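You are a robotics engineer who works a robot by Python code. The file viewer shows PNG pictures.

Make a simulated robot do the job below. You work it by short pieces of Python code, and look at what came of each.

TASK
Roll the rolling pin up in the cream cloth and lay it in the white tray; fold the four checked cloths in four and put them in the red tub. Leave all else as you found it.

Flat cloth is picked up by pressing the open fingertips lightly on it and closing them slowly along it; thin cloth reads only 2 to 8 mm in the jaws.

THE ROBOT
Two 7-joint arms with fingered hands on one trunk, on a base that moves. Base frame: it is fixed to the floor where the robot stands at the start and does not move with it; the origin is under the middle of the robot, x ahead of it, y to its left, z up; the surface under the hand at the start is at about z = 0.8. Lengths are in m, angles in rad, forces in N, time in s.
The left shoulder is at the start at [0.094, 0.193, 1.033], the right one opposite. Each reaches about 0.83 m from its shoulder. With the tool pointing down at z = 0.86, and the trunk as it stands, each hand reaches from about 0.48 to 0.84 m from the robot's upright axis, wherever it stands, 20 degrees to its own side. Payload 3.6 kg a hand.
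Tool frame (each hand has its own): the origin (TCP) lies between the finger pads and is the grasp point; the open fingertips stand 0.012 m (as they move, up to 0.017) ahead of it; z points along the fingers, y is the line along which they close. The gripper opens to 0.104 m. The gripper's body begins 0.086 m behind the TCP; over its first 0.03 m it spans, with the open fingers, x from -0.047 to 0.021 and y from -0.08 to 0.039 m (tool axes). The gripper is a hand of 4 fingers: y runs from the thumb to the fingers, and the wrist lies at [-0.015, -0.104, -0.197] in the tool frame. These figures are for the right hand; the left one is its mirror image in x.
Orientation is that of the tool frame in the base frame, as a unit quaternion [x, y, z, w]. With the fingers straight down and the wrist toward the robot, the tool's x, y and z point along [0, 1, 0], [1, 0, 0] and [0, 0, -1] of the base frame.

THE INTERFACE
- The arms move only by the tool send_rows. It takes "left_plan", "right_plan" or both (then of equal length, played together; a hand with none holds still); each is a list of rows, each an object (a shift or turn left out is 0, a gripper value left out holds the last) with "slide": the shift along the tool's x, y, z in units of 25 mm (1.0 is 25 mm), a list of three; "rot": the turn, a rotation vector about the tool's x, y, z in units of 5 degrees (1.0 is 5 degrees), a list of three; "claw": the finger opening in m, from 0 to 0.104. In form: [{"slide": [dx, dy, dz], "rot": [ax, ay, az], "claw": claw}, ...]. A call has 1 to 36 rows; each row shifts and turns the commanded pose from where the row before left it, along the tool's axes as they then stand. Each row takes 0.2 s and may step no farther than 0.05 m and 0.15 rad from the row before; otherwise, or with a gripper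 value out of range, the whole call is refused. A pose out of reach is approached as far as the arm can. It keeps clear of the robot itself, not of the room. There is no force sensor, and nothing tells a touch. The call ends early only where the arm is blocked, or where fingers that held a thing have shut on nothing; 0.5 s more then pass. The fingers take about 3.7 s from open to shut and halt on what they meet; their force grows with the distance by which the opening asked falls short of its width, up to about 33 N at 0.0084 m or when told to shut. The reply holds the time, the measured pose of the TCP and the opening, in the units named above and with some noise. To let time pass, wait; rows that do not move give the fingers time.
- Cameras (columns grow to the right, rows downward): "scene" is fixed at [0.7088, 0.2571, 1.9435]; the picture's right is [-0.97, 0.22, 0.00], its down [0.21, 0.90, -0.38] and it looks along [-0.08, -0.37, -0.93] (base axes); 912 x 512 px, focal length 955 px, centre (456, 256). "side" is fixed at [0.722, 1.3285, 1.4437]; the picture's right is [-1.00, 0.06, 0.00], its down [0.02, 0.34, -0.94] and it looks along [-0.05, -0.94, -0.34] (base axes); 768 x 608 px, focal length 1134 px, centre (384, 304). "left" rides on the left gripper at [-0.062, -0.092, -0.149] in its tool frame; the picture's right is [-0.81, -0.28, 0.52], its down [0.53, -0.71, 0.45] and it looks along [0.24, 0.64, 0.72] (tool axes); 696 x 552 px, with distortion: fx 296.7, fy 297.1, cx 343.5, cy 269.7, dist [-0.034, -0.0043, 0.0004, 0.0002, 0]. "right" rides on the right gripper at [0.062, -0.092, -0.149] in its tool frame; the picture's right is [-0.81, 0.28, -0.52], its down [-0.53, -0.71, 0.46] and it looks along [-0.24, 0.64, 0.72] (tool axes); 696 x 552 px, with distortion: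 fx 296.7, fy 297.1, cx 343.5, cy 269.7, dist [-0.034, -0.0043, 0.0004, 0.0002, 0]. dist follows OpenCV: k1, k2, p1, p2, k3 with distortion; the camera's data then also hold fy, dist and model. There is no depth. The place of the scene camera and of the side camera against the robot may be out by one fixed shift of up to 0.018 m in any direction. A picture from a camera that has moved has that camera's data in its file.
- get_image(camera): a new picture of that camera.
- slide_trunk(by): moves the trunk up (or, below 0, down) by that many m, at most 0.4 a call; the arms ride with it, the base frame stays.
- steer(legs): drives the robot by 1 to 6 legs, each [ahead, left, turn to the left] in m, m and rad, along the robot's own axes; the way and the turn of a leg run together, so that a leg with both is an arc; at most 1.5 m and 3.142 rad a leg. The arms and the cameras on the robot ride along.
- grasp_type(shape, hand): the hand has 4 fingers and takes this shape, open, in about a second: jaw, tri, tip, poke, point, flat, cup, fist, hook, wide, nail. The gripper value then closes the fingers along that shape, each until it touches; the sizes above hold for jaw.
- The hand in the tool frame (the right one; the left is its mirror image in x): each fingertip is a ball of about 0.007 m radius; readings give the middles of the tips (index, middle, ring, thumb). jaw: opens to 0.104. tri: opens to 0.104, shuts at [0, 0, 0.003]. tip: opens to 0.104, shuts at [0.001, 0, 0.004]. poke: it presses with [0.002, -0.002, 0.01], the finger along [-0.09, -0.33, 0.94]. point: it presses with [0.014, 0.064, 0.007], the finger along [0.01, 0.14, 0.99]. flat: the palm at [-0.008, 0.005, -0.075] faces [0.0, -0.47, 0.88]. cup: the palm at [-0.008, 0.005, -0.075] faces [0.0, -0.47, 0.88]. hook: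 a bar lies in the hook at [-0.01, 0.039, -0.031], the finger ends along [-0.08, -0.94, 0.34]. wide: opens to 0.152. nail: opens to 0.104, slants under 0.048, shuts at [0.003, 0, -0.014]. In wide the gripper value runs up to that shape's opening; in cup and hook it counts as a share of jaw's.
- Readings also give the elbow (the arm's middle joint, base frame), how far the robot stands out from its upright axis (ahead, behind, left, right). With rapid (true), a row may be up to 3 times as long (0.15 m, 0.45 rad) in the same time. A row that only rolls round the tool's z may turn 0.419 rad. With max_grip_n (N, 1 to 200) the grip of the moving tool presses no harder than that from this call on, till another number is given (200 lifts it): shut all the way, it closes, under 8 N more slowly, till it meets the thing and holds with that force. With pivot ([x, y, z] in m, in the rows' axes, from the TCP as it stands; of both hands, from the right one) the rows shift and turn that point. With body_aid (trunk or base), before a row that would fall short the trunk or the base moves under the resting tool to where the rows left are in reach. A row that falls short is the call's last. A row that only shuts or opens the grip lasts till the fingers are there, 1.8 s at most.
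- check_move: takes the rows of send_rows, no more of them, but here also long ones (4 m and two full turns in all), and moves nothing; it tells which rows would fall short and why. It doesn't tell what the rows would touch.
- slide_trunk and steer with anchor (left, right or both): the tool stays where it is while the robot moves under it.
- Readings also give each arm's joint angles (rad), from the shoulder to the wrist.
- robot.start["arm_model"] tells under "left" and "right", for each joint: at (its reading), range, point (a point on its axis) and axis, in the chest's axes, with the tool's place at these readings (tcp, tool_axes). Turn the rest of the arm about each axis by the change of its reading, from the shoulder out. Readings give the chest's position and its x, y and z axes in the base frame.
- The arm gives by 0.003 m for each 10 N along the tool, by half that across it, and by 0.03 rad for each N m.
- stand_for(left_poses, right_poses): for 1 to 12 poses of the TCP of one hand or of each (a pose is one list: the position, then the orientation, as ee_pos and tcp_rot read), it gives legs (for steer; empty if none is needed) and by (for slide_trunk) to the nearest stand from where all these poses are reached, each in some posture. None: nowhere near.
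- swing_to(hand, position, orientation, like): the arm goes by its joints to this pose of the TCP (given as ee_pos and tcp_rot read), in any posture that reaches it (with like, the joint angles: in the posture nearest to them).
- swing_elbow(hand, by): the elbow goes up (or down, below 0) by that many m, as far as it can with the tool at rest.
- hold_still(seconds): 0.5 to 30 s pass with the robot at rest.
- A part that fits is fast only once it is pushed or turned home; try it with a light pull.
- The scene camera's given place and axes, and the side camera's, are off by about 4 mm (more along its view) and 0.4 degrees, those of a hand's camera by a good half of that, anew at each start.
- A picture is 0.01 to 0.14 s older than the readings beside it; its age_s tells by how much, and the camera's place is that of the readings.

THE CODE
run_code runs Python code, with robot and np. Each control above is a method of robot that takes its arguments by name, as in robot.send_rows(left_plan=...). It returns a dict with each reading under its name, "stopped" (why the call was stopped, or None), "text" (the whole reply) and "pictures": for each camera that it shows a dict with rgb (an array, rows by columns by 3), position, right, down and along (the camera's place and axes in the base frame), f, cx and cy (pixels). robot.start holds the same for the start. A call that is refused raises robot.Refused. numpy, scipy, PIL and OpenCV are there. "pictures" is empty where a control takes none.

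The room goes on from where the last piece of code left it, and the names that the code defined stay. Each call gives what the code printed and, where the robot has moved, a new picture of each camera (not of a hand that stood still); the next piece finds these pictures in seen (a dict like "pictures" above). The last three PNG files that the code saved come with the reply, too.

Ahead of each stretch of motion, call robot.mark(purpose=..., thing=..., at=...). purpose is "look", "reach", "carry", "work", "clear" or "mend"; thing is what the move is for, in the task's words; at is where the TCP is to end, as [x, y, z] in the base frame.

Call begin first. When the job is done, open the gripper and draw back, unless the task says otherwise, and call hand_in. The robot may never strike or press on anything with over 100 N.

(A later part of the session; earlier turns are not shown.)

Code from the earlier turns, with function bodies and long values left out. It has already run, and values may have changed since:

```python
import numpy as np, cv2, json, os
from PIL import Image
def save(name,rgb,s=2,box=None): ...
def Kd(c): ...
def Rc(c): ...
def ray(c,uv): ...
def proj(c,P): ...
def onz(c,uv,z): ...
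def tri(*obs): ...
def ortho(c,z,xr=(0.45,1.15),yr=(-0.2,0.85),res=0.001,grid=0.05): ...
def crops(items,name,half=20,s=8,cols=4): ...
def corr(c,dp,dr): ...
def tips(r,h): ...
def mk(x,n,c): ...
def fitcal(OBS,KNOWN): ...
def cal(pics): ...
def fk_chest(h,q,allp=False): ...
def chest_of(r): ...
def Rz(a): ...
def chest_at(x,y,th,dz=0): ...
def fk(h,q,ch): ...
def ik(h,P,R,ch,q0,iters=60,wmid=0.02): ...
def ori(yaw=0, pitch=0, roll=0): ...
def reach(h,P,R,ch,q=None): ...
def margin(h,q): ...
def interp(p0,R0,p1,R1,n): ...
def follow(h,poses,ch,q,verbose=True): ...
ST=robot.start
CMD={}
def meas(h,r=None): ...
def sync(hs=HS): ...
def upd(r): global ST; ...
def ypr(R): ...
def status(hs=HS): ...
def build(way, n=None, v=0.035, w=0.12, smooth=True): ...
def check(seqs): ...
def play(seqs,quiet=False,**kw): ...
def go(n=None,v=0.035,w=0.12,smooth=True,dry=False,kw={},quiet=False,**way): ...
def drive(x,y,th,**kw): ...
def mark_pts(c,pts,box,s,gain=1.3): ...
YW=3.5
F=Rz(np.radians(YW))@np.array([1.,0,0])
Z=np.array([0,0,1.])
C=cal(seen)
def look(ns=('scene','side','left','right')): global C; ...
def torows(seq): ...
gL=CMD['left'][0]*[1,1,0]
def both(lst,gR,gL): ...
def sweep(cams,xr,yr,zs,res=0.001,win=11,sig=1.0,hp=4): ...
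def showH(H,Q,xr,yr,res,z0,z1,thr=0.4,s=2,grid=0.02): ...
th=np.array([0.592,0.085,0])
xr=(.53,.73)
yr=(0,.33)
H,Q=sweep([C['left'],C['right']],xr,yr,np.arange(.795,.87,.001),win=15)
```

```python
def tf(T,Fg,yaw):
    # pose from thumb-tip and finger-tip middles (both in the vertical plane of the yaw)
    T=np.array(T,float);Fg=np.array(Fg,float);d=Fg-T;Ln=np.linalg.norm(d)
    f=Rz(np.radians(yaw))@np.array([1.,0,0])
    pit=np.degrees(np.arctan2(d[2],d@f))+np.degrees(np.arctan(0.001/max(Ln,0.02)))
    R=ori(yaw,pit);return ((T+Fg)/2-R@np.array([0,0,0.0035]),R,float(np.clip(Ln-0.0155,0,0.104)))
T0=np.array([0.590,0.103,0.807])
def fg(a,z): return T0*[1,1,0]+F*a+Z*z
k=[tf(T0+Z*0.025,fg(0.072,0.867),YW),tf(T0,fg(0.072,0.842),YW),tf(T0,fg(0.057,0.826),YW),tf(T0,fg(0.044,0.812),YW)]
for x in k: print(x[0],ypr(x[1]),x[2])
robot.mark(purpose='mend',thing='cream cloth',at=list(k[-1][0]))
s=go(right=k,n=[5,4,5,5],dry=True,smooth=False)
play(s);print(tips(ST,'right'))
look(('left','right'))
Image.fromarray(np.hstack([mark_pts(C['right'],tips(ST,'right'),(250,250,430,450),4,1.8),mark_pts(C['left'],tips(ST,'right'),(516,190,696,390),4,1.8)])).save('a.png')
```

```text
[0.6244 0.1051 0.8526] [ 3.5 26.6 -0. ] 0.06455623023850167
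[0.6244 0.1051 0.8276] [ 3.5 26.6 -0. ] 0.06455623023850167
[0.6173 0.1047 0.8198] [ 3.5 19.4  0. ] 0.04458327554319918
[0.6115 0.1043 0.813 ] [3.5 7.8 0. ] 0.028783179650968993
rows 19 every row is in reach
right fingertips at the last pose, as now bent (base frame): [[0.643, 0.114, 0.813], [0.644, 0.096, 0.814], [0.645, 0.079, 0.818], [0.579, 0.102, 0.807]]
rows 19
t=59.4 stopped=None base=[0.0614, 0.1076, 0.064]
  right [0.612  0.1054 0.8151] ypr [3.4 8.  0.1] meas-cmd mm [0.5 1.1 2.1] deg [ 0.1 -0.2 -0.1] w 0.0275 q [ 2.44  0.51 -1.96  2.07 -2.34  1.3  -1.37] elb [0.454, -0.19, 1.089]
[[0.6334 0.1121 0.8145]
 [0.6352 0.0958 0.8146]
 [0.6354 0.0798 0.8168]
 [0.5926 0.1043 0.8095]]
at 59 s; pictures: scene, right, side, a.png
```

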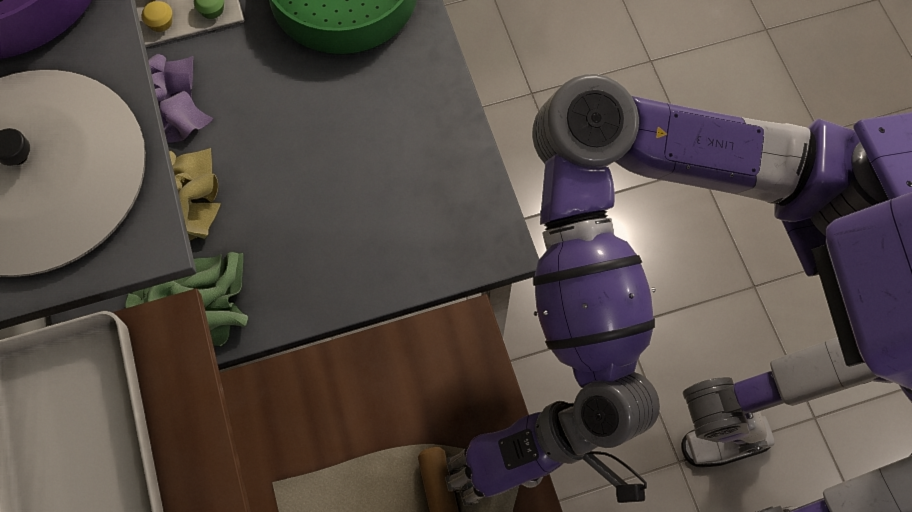

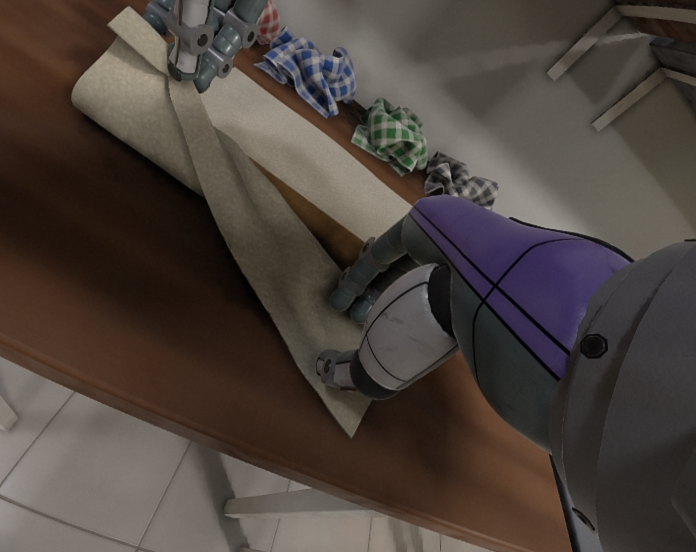

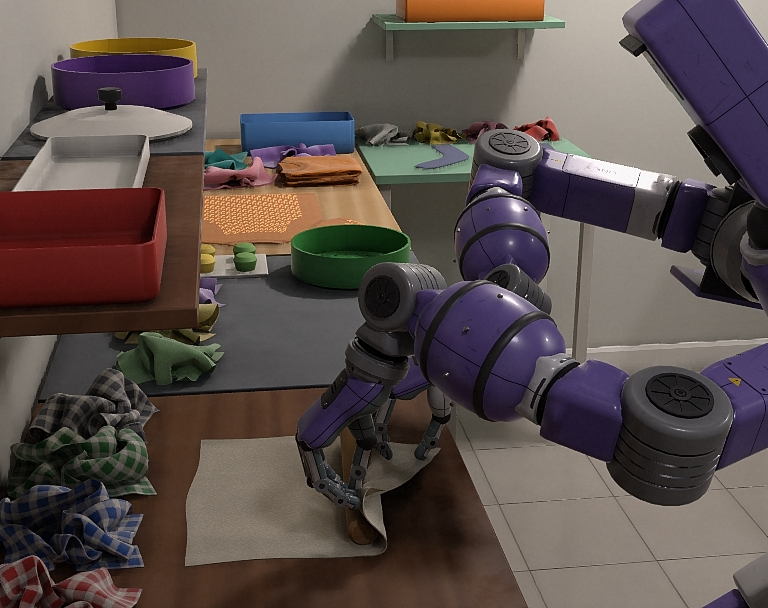

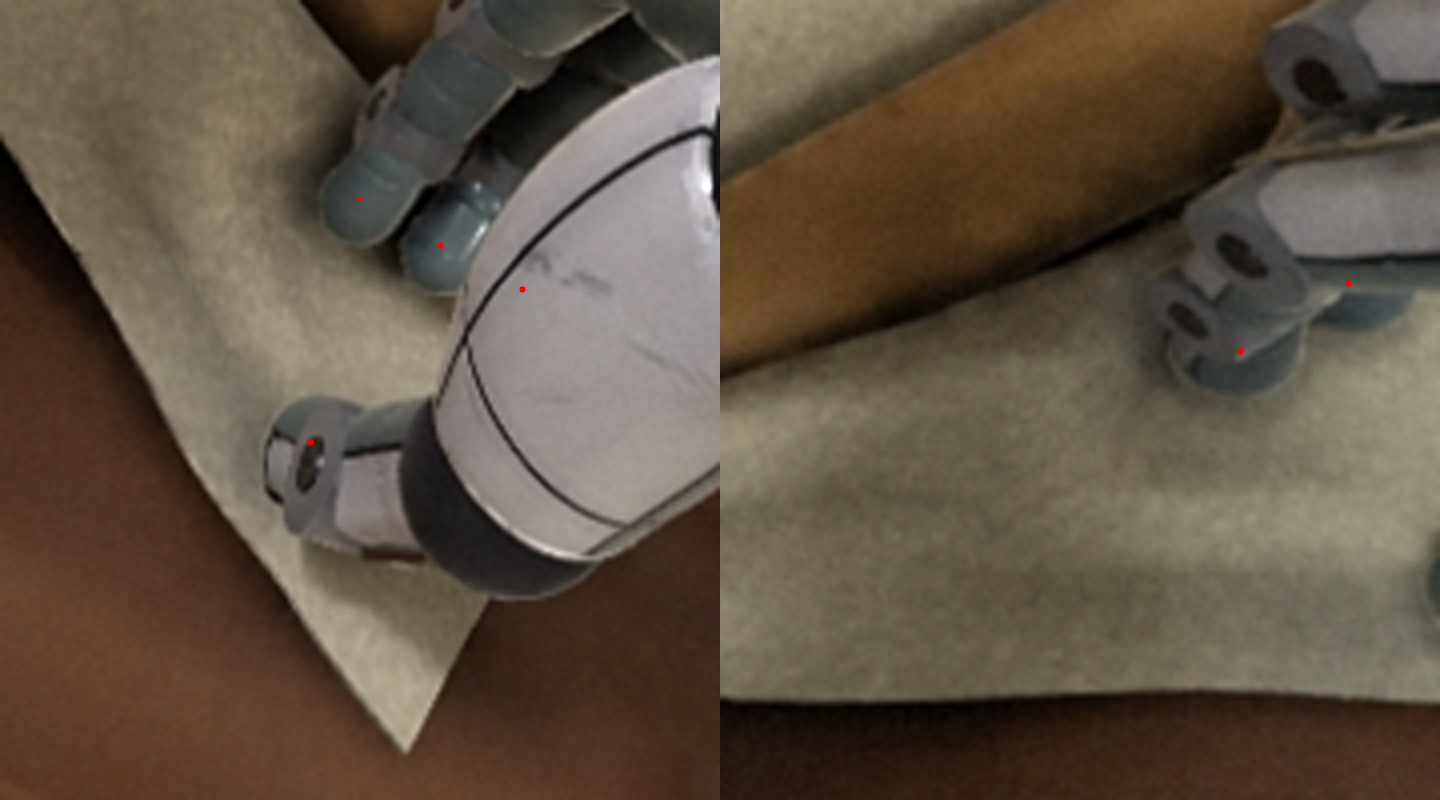

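```python
T0=np.array([0.576,0.080,0.806])
k=[tf((0.59,0.10,0.822),(0.636,0.103,0.828),YW),tf(T0+Z*0.014,fg(0.066,0.824),YW),tf(T0,fg(0.066,0.8062),YW)]
robot.mark(purpose='mend',thing='cream cloth',at=list(k[-1][0]))
go(right=k,n=[2,4,4]);print(tips(ST,'right'))
look(('left','right'))
Image.fromarray(mark_pts(C['right'],tips(ST,'right'),(230,230,450,470),4,1.8)).save('a.png')
```

```text
rows 10
t=61.9 stopped=None base=[0.0614, 0.1076, 0.064]
  right [0.6086 0.0821 0.8123] ypr [3.5 1.1 0.1] meas-cmd mm [-0.3  0.1  2.7] deg [ 0.1 -0.1 -0. ] w 0.0491 q [ 2.47  0.58 -1.96  2.04 -2.18  1.22 -1.5 ] elb [0.444, -0.21, 1.094]
[[0.6407 0.0898 0.8096]
 [0.6419 0.0727 0.8093]
 [0.6436 0.0574 0.8119]
 [0.5755 0.0785 0.8086]]
at 62 s; pictures: scene, right, side, a.png
```

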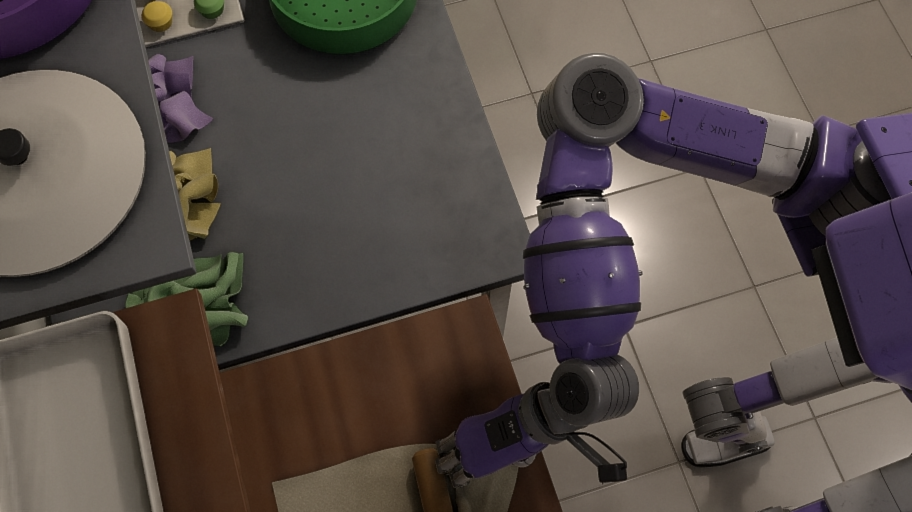

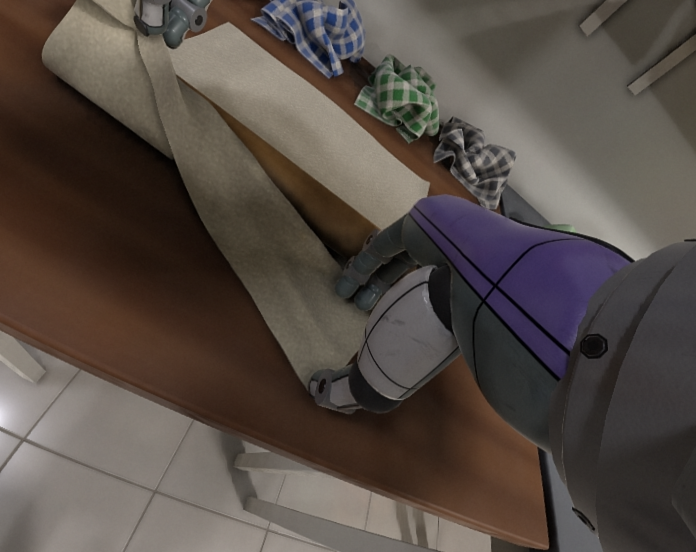

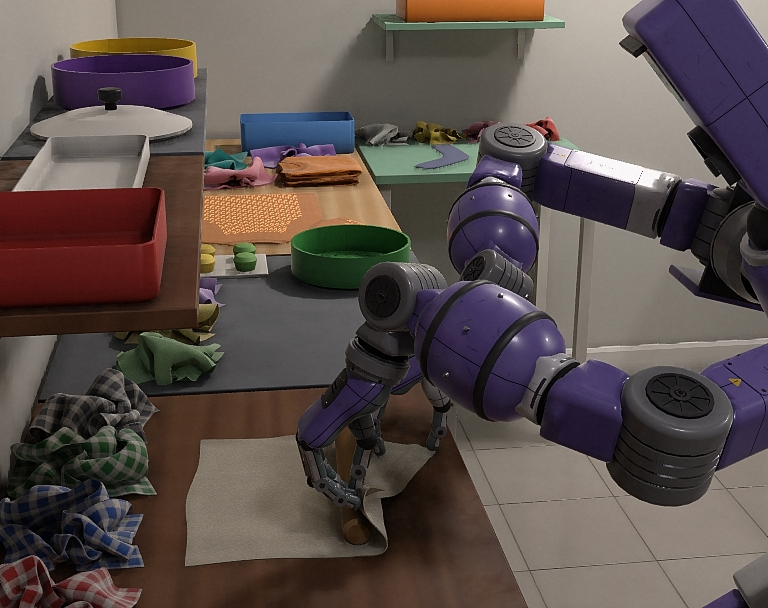

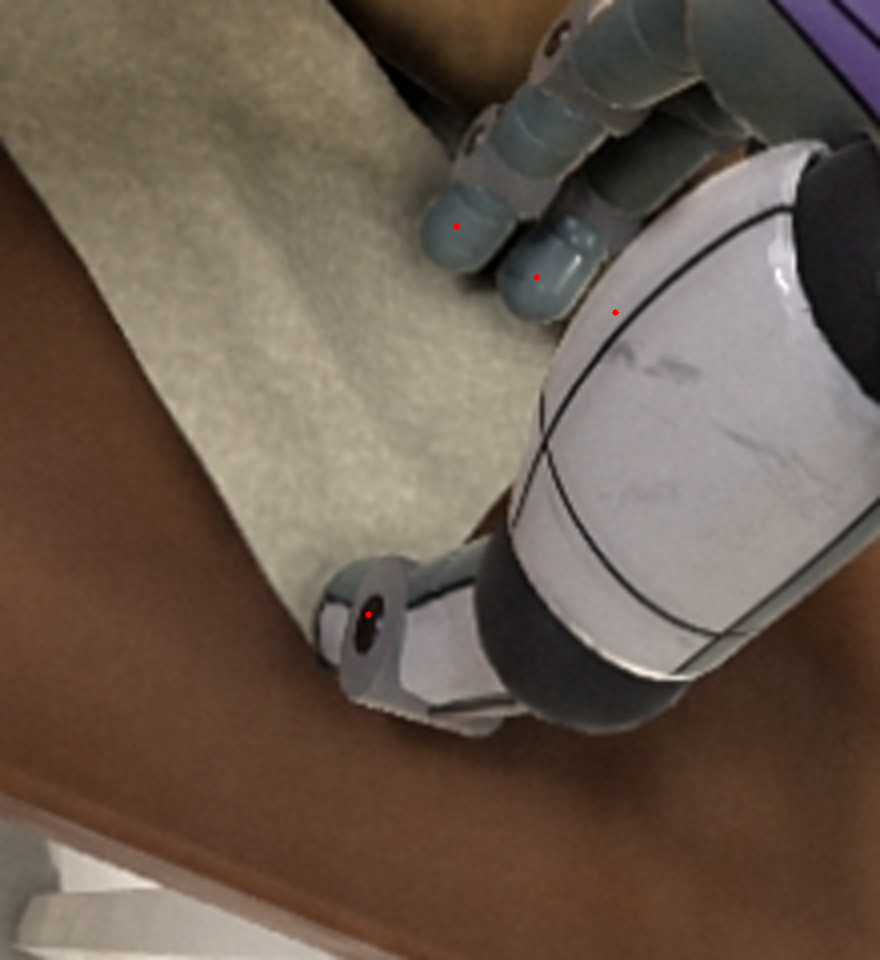

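```python
T1=T0+F*0.024
go(right=[tf(T1,fg(0.060,0.8064),YW)],n=[8],smooth=False);print(tips(ST,'right'))
look(('left','right'))
Image.fromarray(mark_pts(C['right'],tips(ST,'right'),(230,230,450,470),4,1.8)).save('a.png')
```

```text
rows 8
t=64.0 stopped=None base=[0.0614, 0.1076, 0.064]
  right [0.6172 0.0825 0.8104] ypr [ 3.4  2.  -0.1] meas-cmd mm [-0.6 -0.1  0.7] deg [-0.2  0.2 -0.1] w 0.0191 q [ 2.46  0.57 -1.96  2.02 -2.2   1.22 -1.5 ] elb [0.446, -0.208, 1.092]
[[0.629  0.0881 0.8089]
 [0.6324 0.0725 0.8085]
 [0.6329 0.0561 0.8103]
 [0.6142 0.0831 0.811 ]]
at 64 s; pictures: scene, right, side, a.png
```

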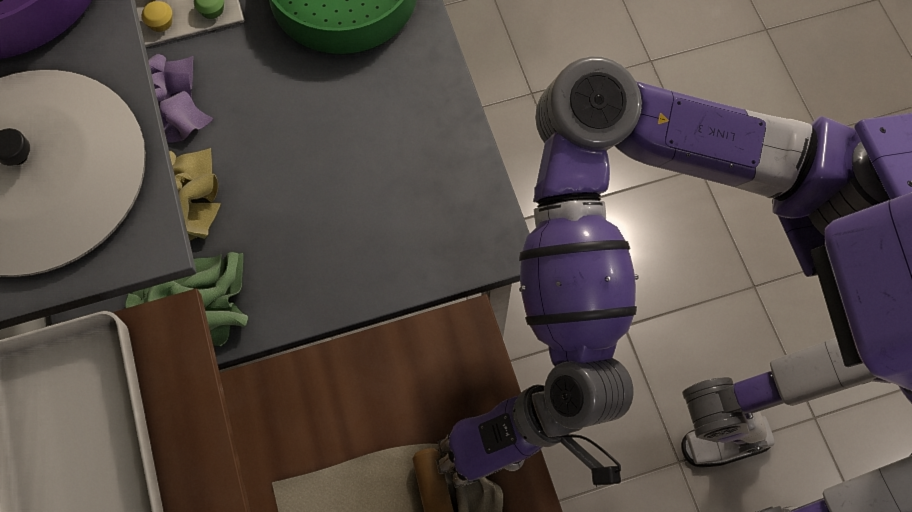

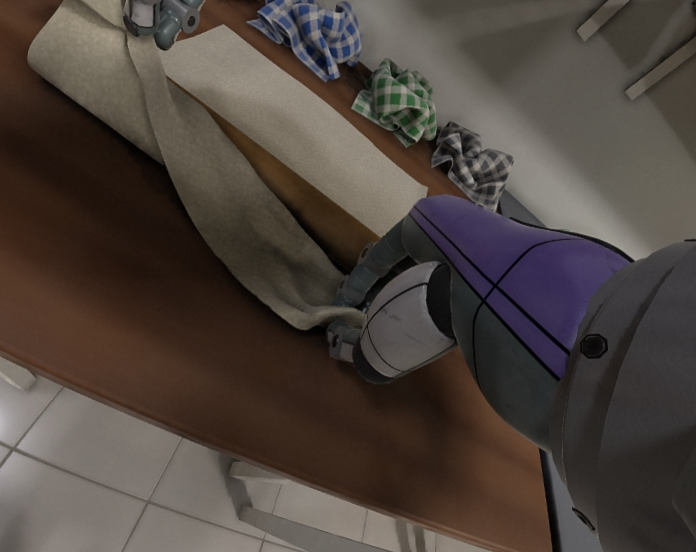

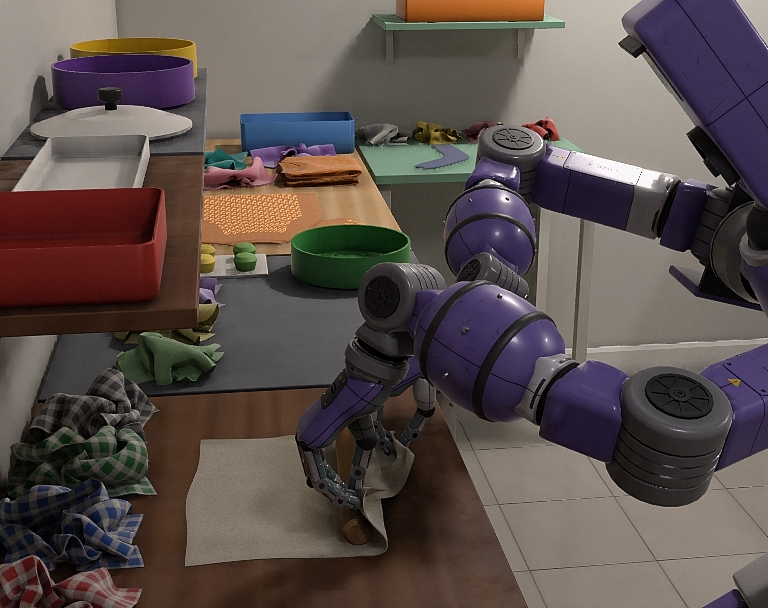

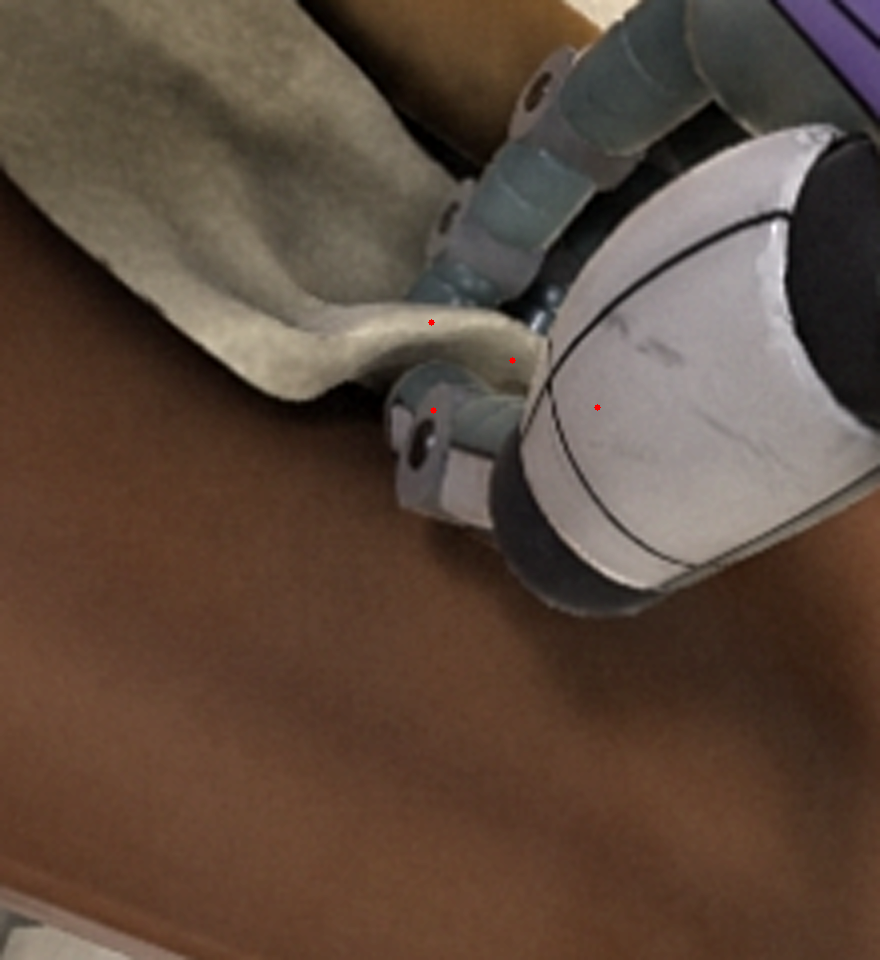

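```python
p=CMD['right'][0]
go(right=[(p+F*0.004+Z*0.0015,None,0.0),(None,None,0.0)],n=[5,2],smooth=False);print(ST['right_fingertips'])
robot.mark(purpose='work',thing='cream cloth',at=[0.69,0.068,0.858])
go(right=[((0.628,0.08,0.835),ori(YW,0)),((0.652,0.073,0.86),ori(YW,-6)),((0.688,0.068,0.860),ori(YW,-15))],n=[3,3,4]);print(ST['right_fingertips'])
```

```text
rows 7
t=66.0 stopped=None base=[0.0614, 0.1076, 0.064]
  right [0.6207 0.0827 0.8121] ypr [ 3.5  2.1 -0.1] meas-cmd mm [-1.1 -0.1  0.9] deg [-0.1  0.1 -0. ] w 0.0053 q [ 2.46  0.57 -1.96  2.   -2.2   1.21 -1.51] elb [0.446, -0.207, 1.092]
[[0.006, 0.0125, 0.0031], [-0.0107, 0.0084, 0.0031], [-0.0266, 0.0056, 0.0001], [0.0013, -0.002, 0.0005]]
rows 10
t=68.4 stopped=None base=[0.0614, 0.1076, 0.064]
  right [0.687 0.068 0.86 ] ypr [  3.6 -15.   -0.1] meas-cmd mm [-1.  0.  0.] deg [-0.1  0.   0.1] w 0.004 q [ 2.48  0.45 -1.85  1.43 -1.63  1.23 -2.15] elb [0.457, -0.173, 1.104]
[[0.0069, 0.0115, 0.0035], [-0.0106, 0.0089, 0.003], [-0.0271, 0.0055, -0.0002], [0.0006, -0.0019, 0.0007]]
at 68 s; pictures: scene, right, side
```

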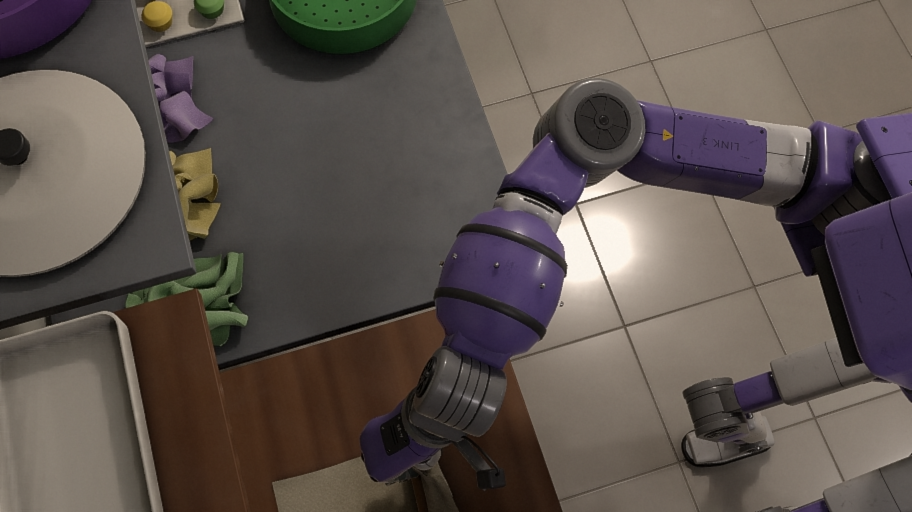

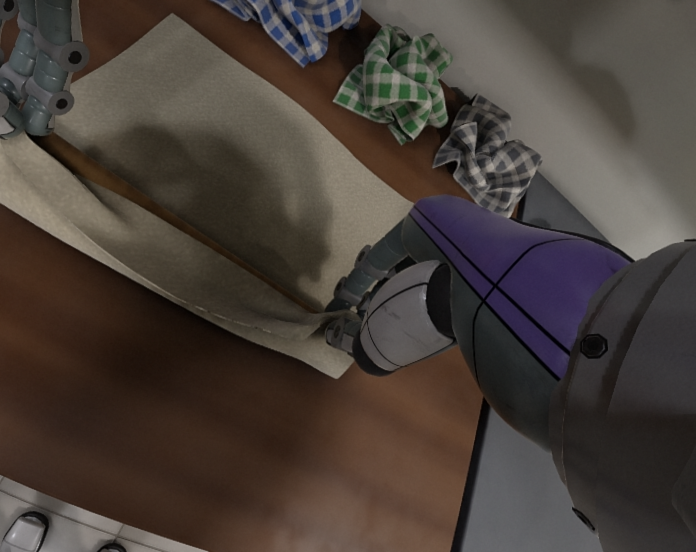

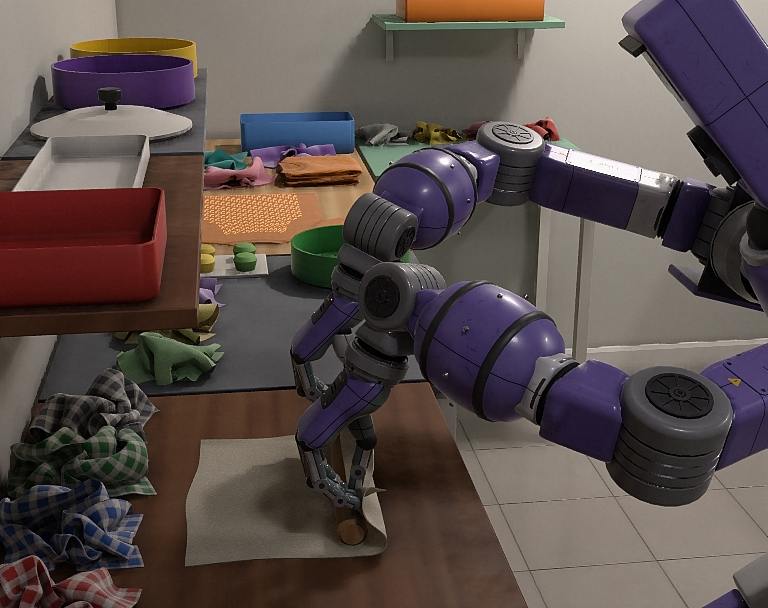

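```python
look()
Image.fromarray(np.hstack([mark_pts(C['side'],tips(ST,'left'),(280,410,420,570),6,1.6),mark_pts(C['scene'],None,(360,352,500,512),6,1.8)])).save('a.png')
Image.fromarray(np.hstack([C['left']['rgb'],C['right']['rgb']])).save('b.png')
print(onz(C['side'],(351,531),0.8185))
```

```text
[0.6828 0.2936 0.8185]
at 68 s; pictures: a.png, b.png
```

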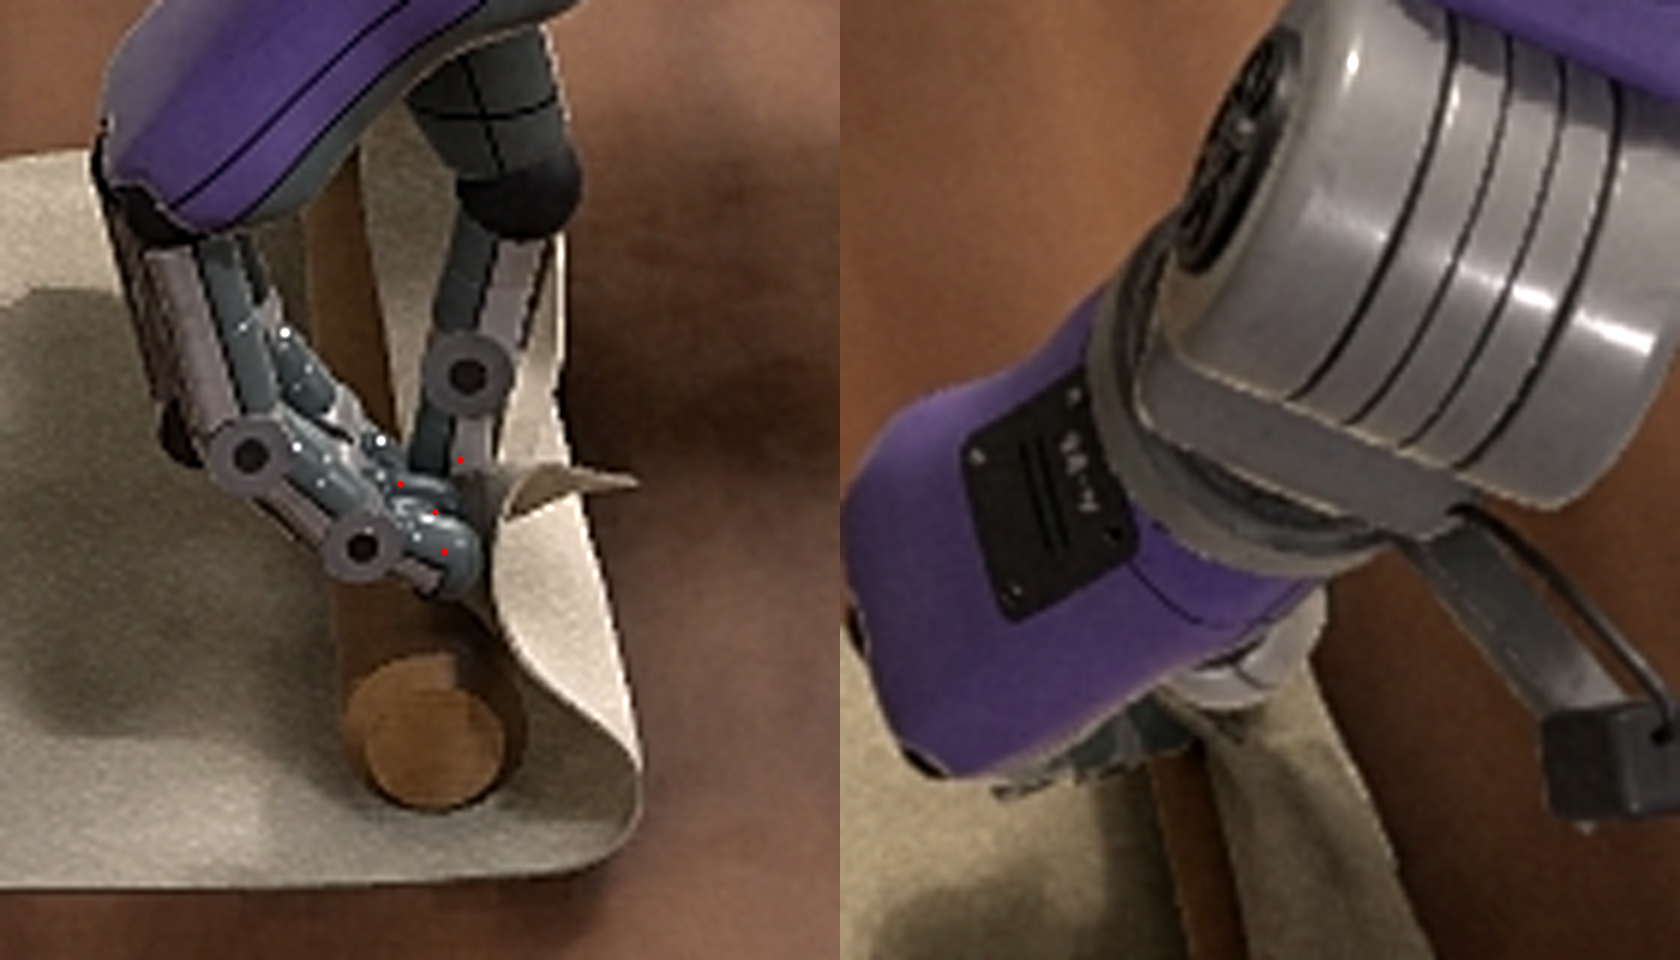

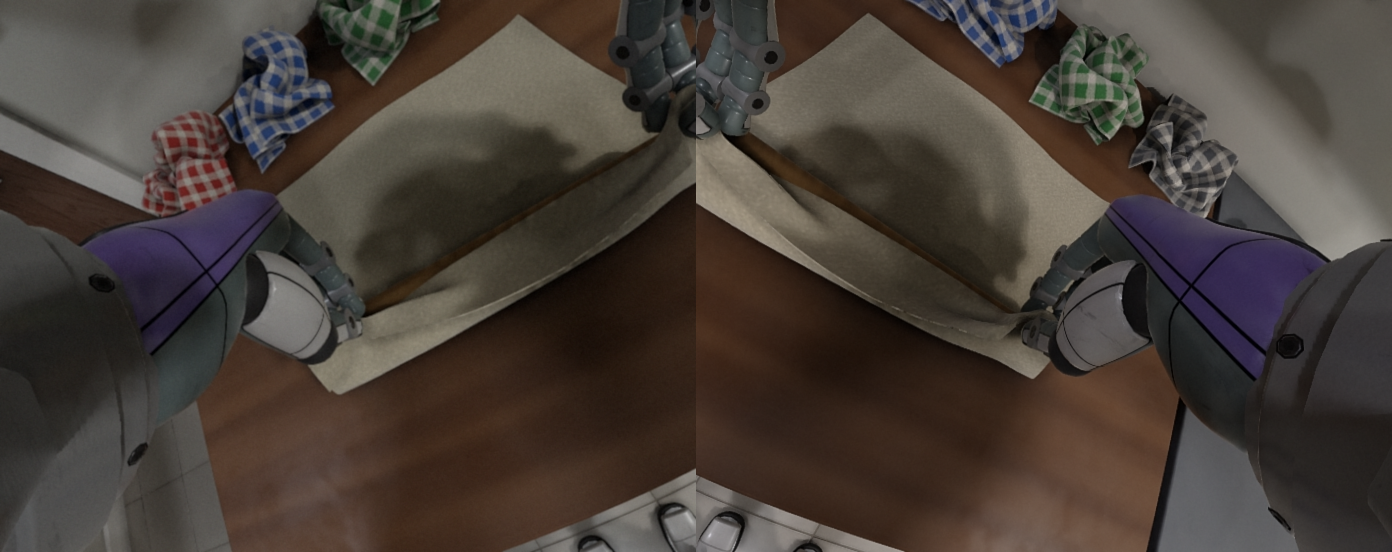

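```python
print(onz(C['right'],(337,378),0.81),onz(C['left'],(333,392),0.81),onz(C['scene'],(415,495),0.8185))
robot.mark(purpose='work',thing='cream cloth',at=[0.72,0.068,0.845])
go(right=[((0.706,0.068,0.856),ori(YW,-18)),((0.720,0.068,0.845),ori(YW,-22))],left=[((0.70,0.274,0.855),ori(YW,-18)),((0.716,0.276,0.844),ori(YW,-22))],n=[3,3])
look()
Image.fromarray(np.hstack([mark_pts(C['side'],tips(ST,'left'),(260,410,400,570),6,1.6),mark_pts(C['scene'],None,(340,352,480,512),6,1.8)])).save('a.png')
```

```text
[0.67   0.0342 0.81  ] [0.6493 0.3211 0.81  ] [0.7025 0.0961 0.8185]
rows 6
t=70.1 stopped=None base=[0.0614, 0.1076, 0.064]
  right [0.7191 0.068  0.8453] ypr [  3.7 -22.    0.1] meas-cmd mm [-0.9  0.   0.3] deg [0.1 0.  0.2] w 0.004 q [ 2.39  0.31 -1.81  1.06 -1.5   1.3  -2.4 ] elb [0.472, -0.129, 1.081]
  left [0.7155 0.2756 0.8444] ypr [  3.3 -21.7  -0. ] meas-cmd mm [-0.5 -0.4  0.4] deg [-0.  -0.3 -0.2] w 0.002 q [ 2.11  0.39 -1.24  1.05  1.19 -1.56  0.6 ] elb [0.436, 0.416, 1.013]
at 70 s; pictures: scene, right, left, side, a.png
```

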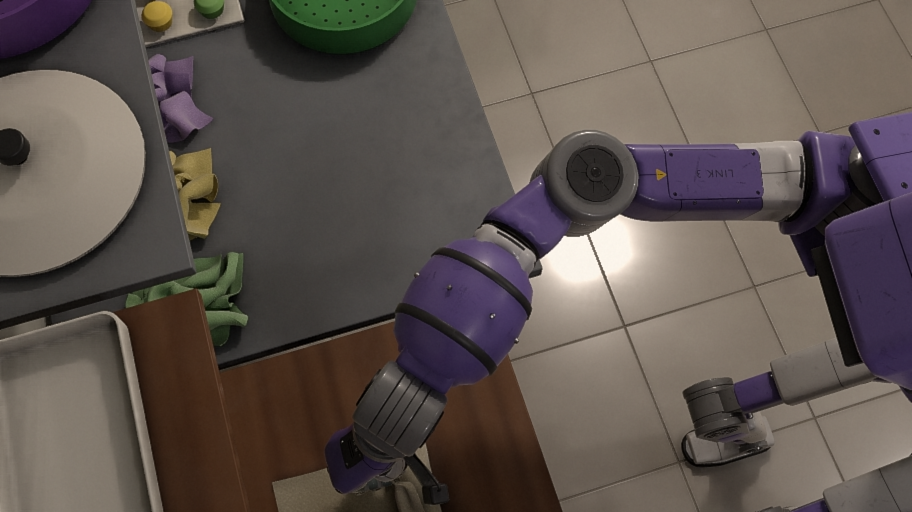

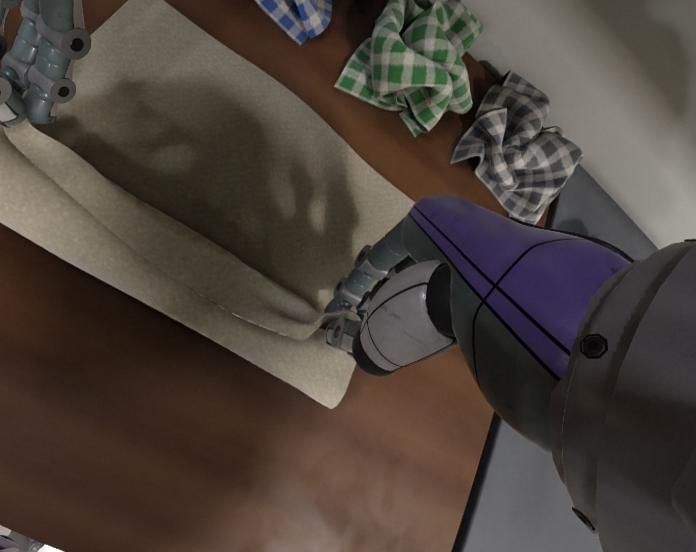

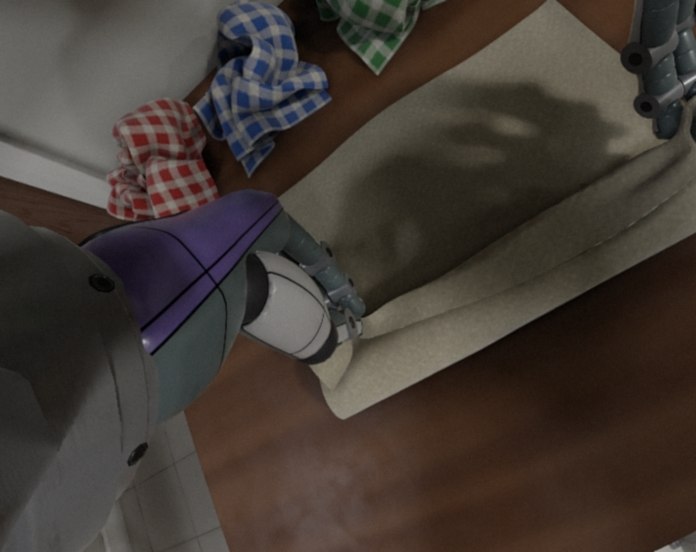

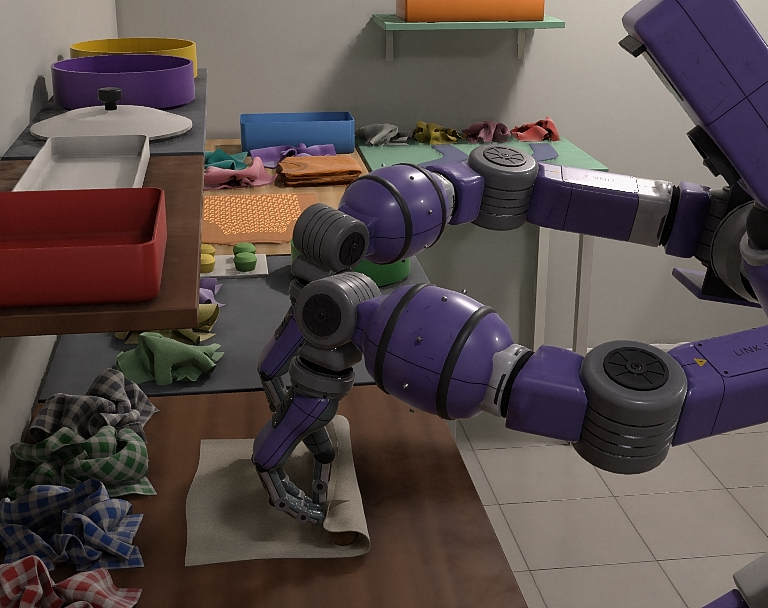

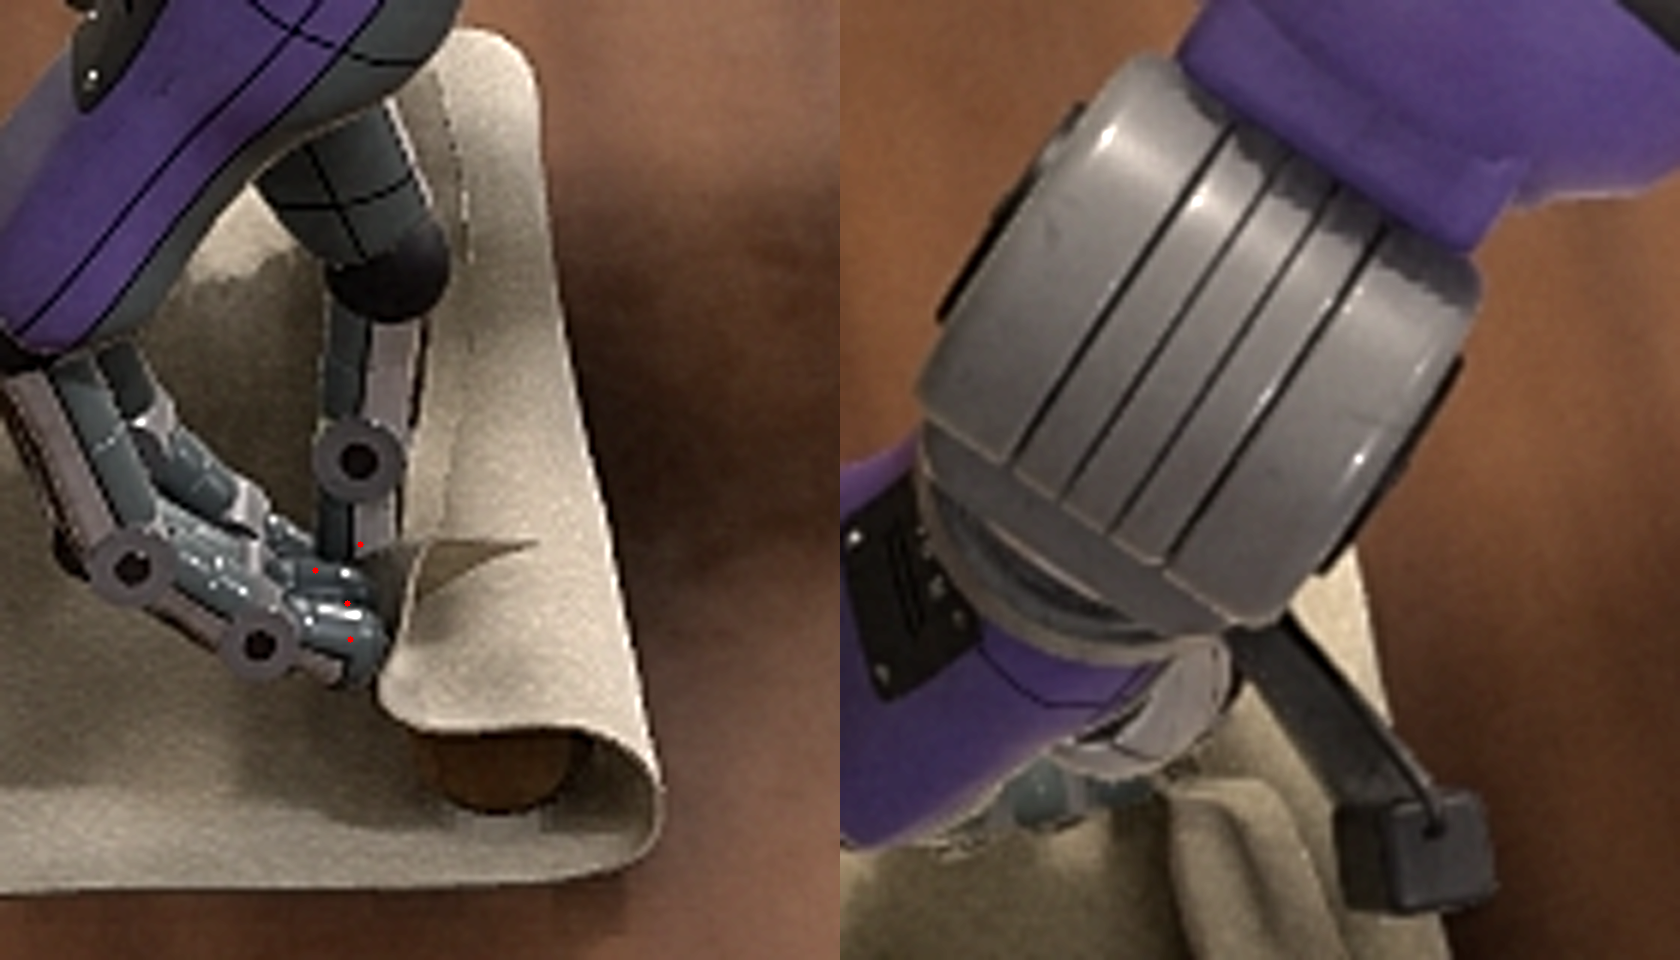

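```python
go(right=[((0.729,0.068,0.833),)],left=[((0.726,0.276,0.832),)],n=[3],quiet=True)
robot.mark(purpose='clear',thing='cream cloth',at=[0.72,0.07,0.90])
go(right=[((0.738,0.068,0.832),None,0.022),((0.738,0.068,0.87),ori(YW,-12),0.035),((0.70,0.07,0.90),ori(YW,5),0.05)],
   left=[((0.735,0.276,0.831),None,0.022),((0.735,0.276,0.87),ori(YW,-12),0.035),((0.69,0.28,0.90),ori(YW,5),0.05)],n=[5,4,4])
look()
Image.fromarray(np.hstack([mark_pts(C['side'],None,(260,410,400,570),6,1.6),mark_pts(C['scene'],None,(340,352,480,512),6,1.8)])).save('a.png')
```

```text
rows 13
t=74.6 stopped=None base=[0.0613, 0.1076, 0.064]
  right [0.6996 0.0701 0.9004] ypr [ 3.7  5.2 -0.3] meas-cmd mm [-0.4  0.1  0.4] deg [-0.3 -0.2  0.2] w 0.0484 q [ 2.6   0.54 -1.93  1.72 -1.98  1.11 -1.81] elb [0.437, -0.2, 1.133]
  left [0.6896 0.2802 0.8999] ypr [3.6 5.4 0.1] meas-cmd mm [-0.4  0.2 -0.1] deg [ 0.1 -0.4  0.1] w 0.0484 q [ 2.07  0.7  -1.23  1.76  0.89 -1.44  0.99] elb [0.387, 0.501, 1.01]
at 75 s; pictures: scene, right, left, side, a.png
```

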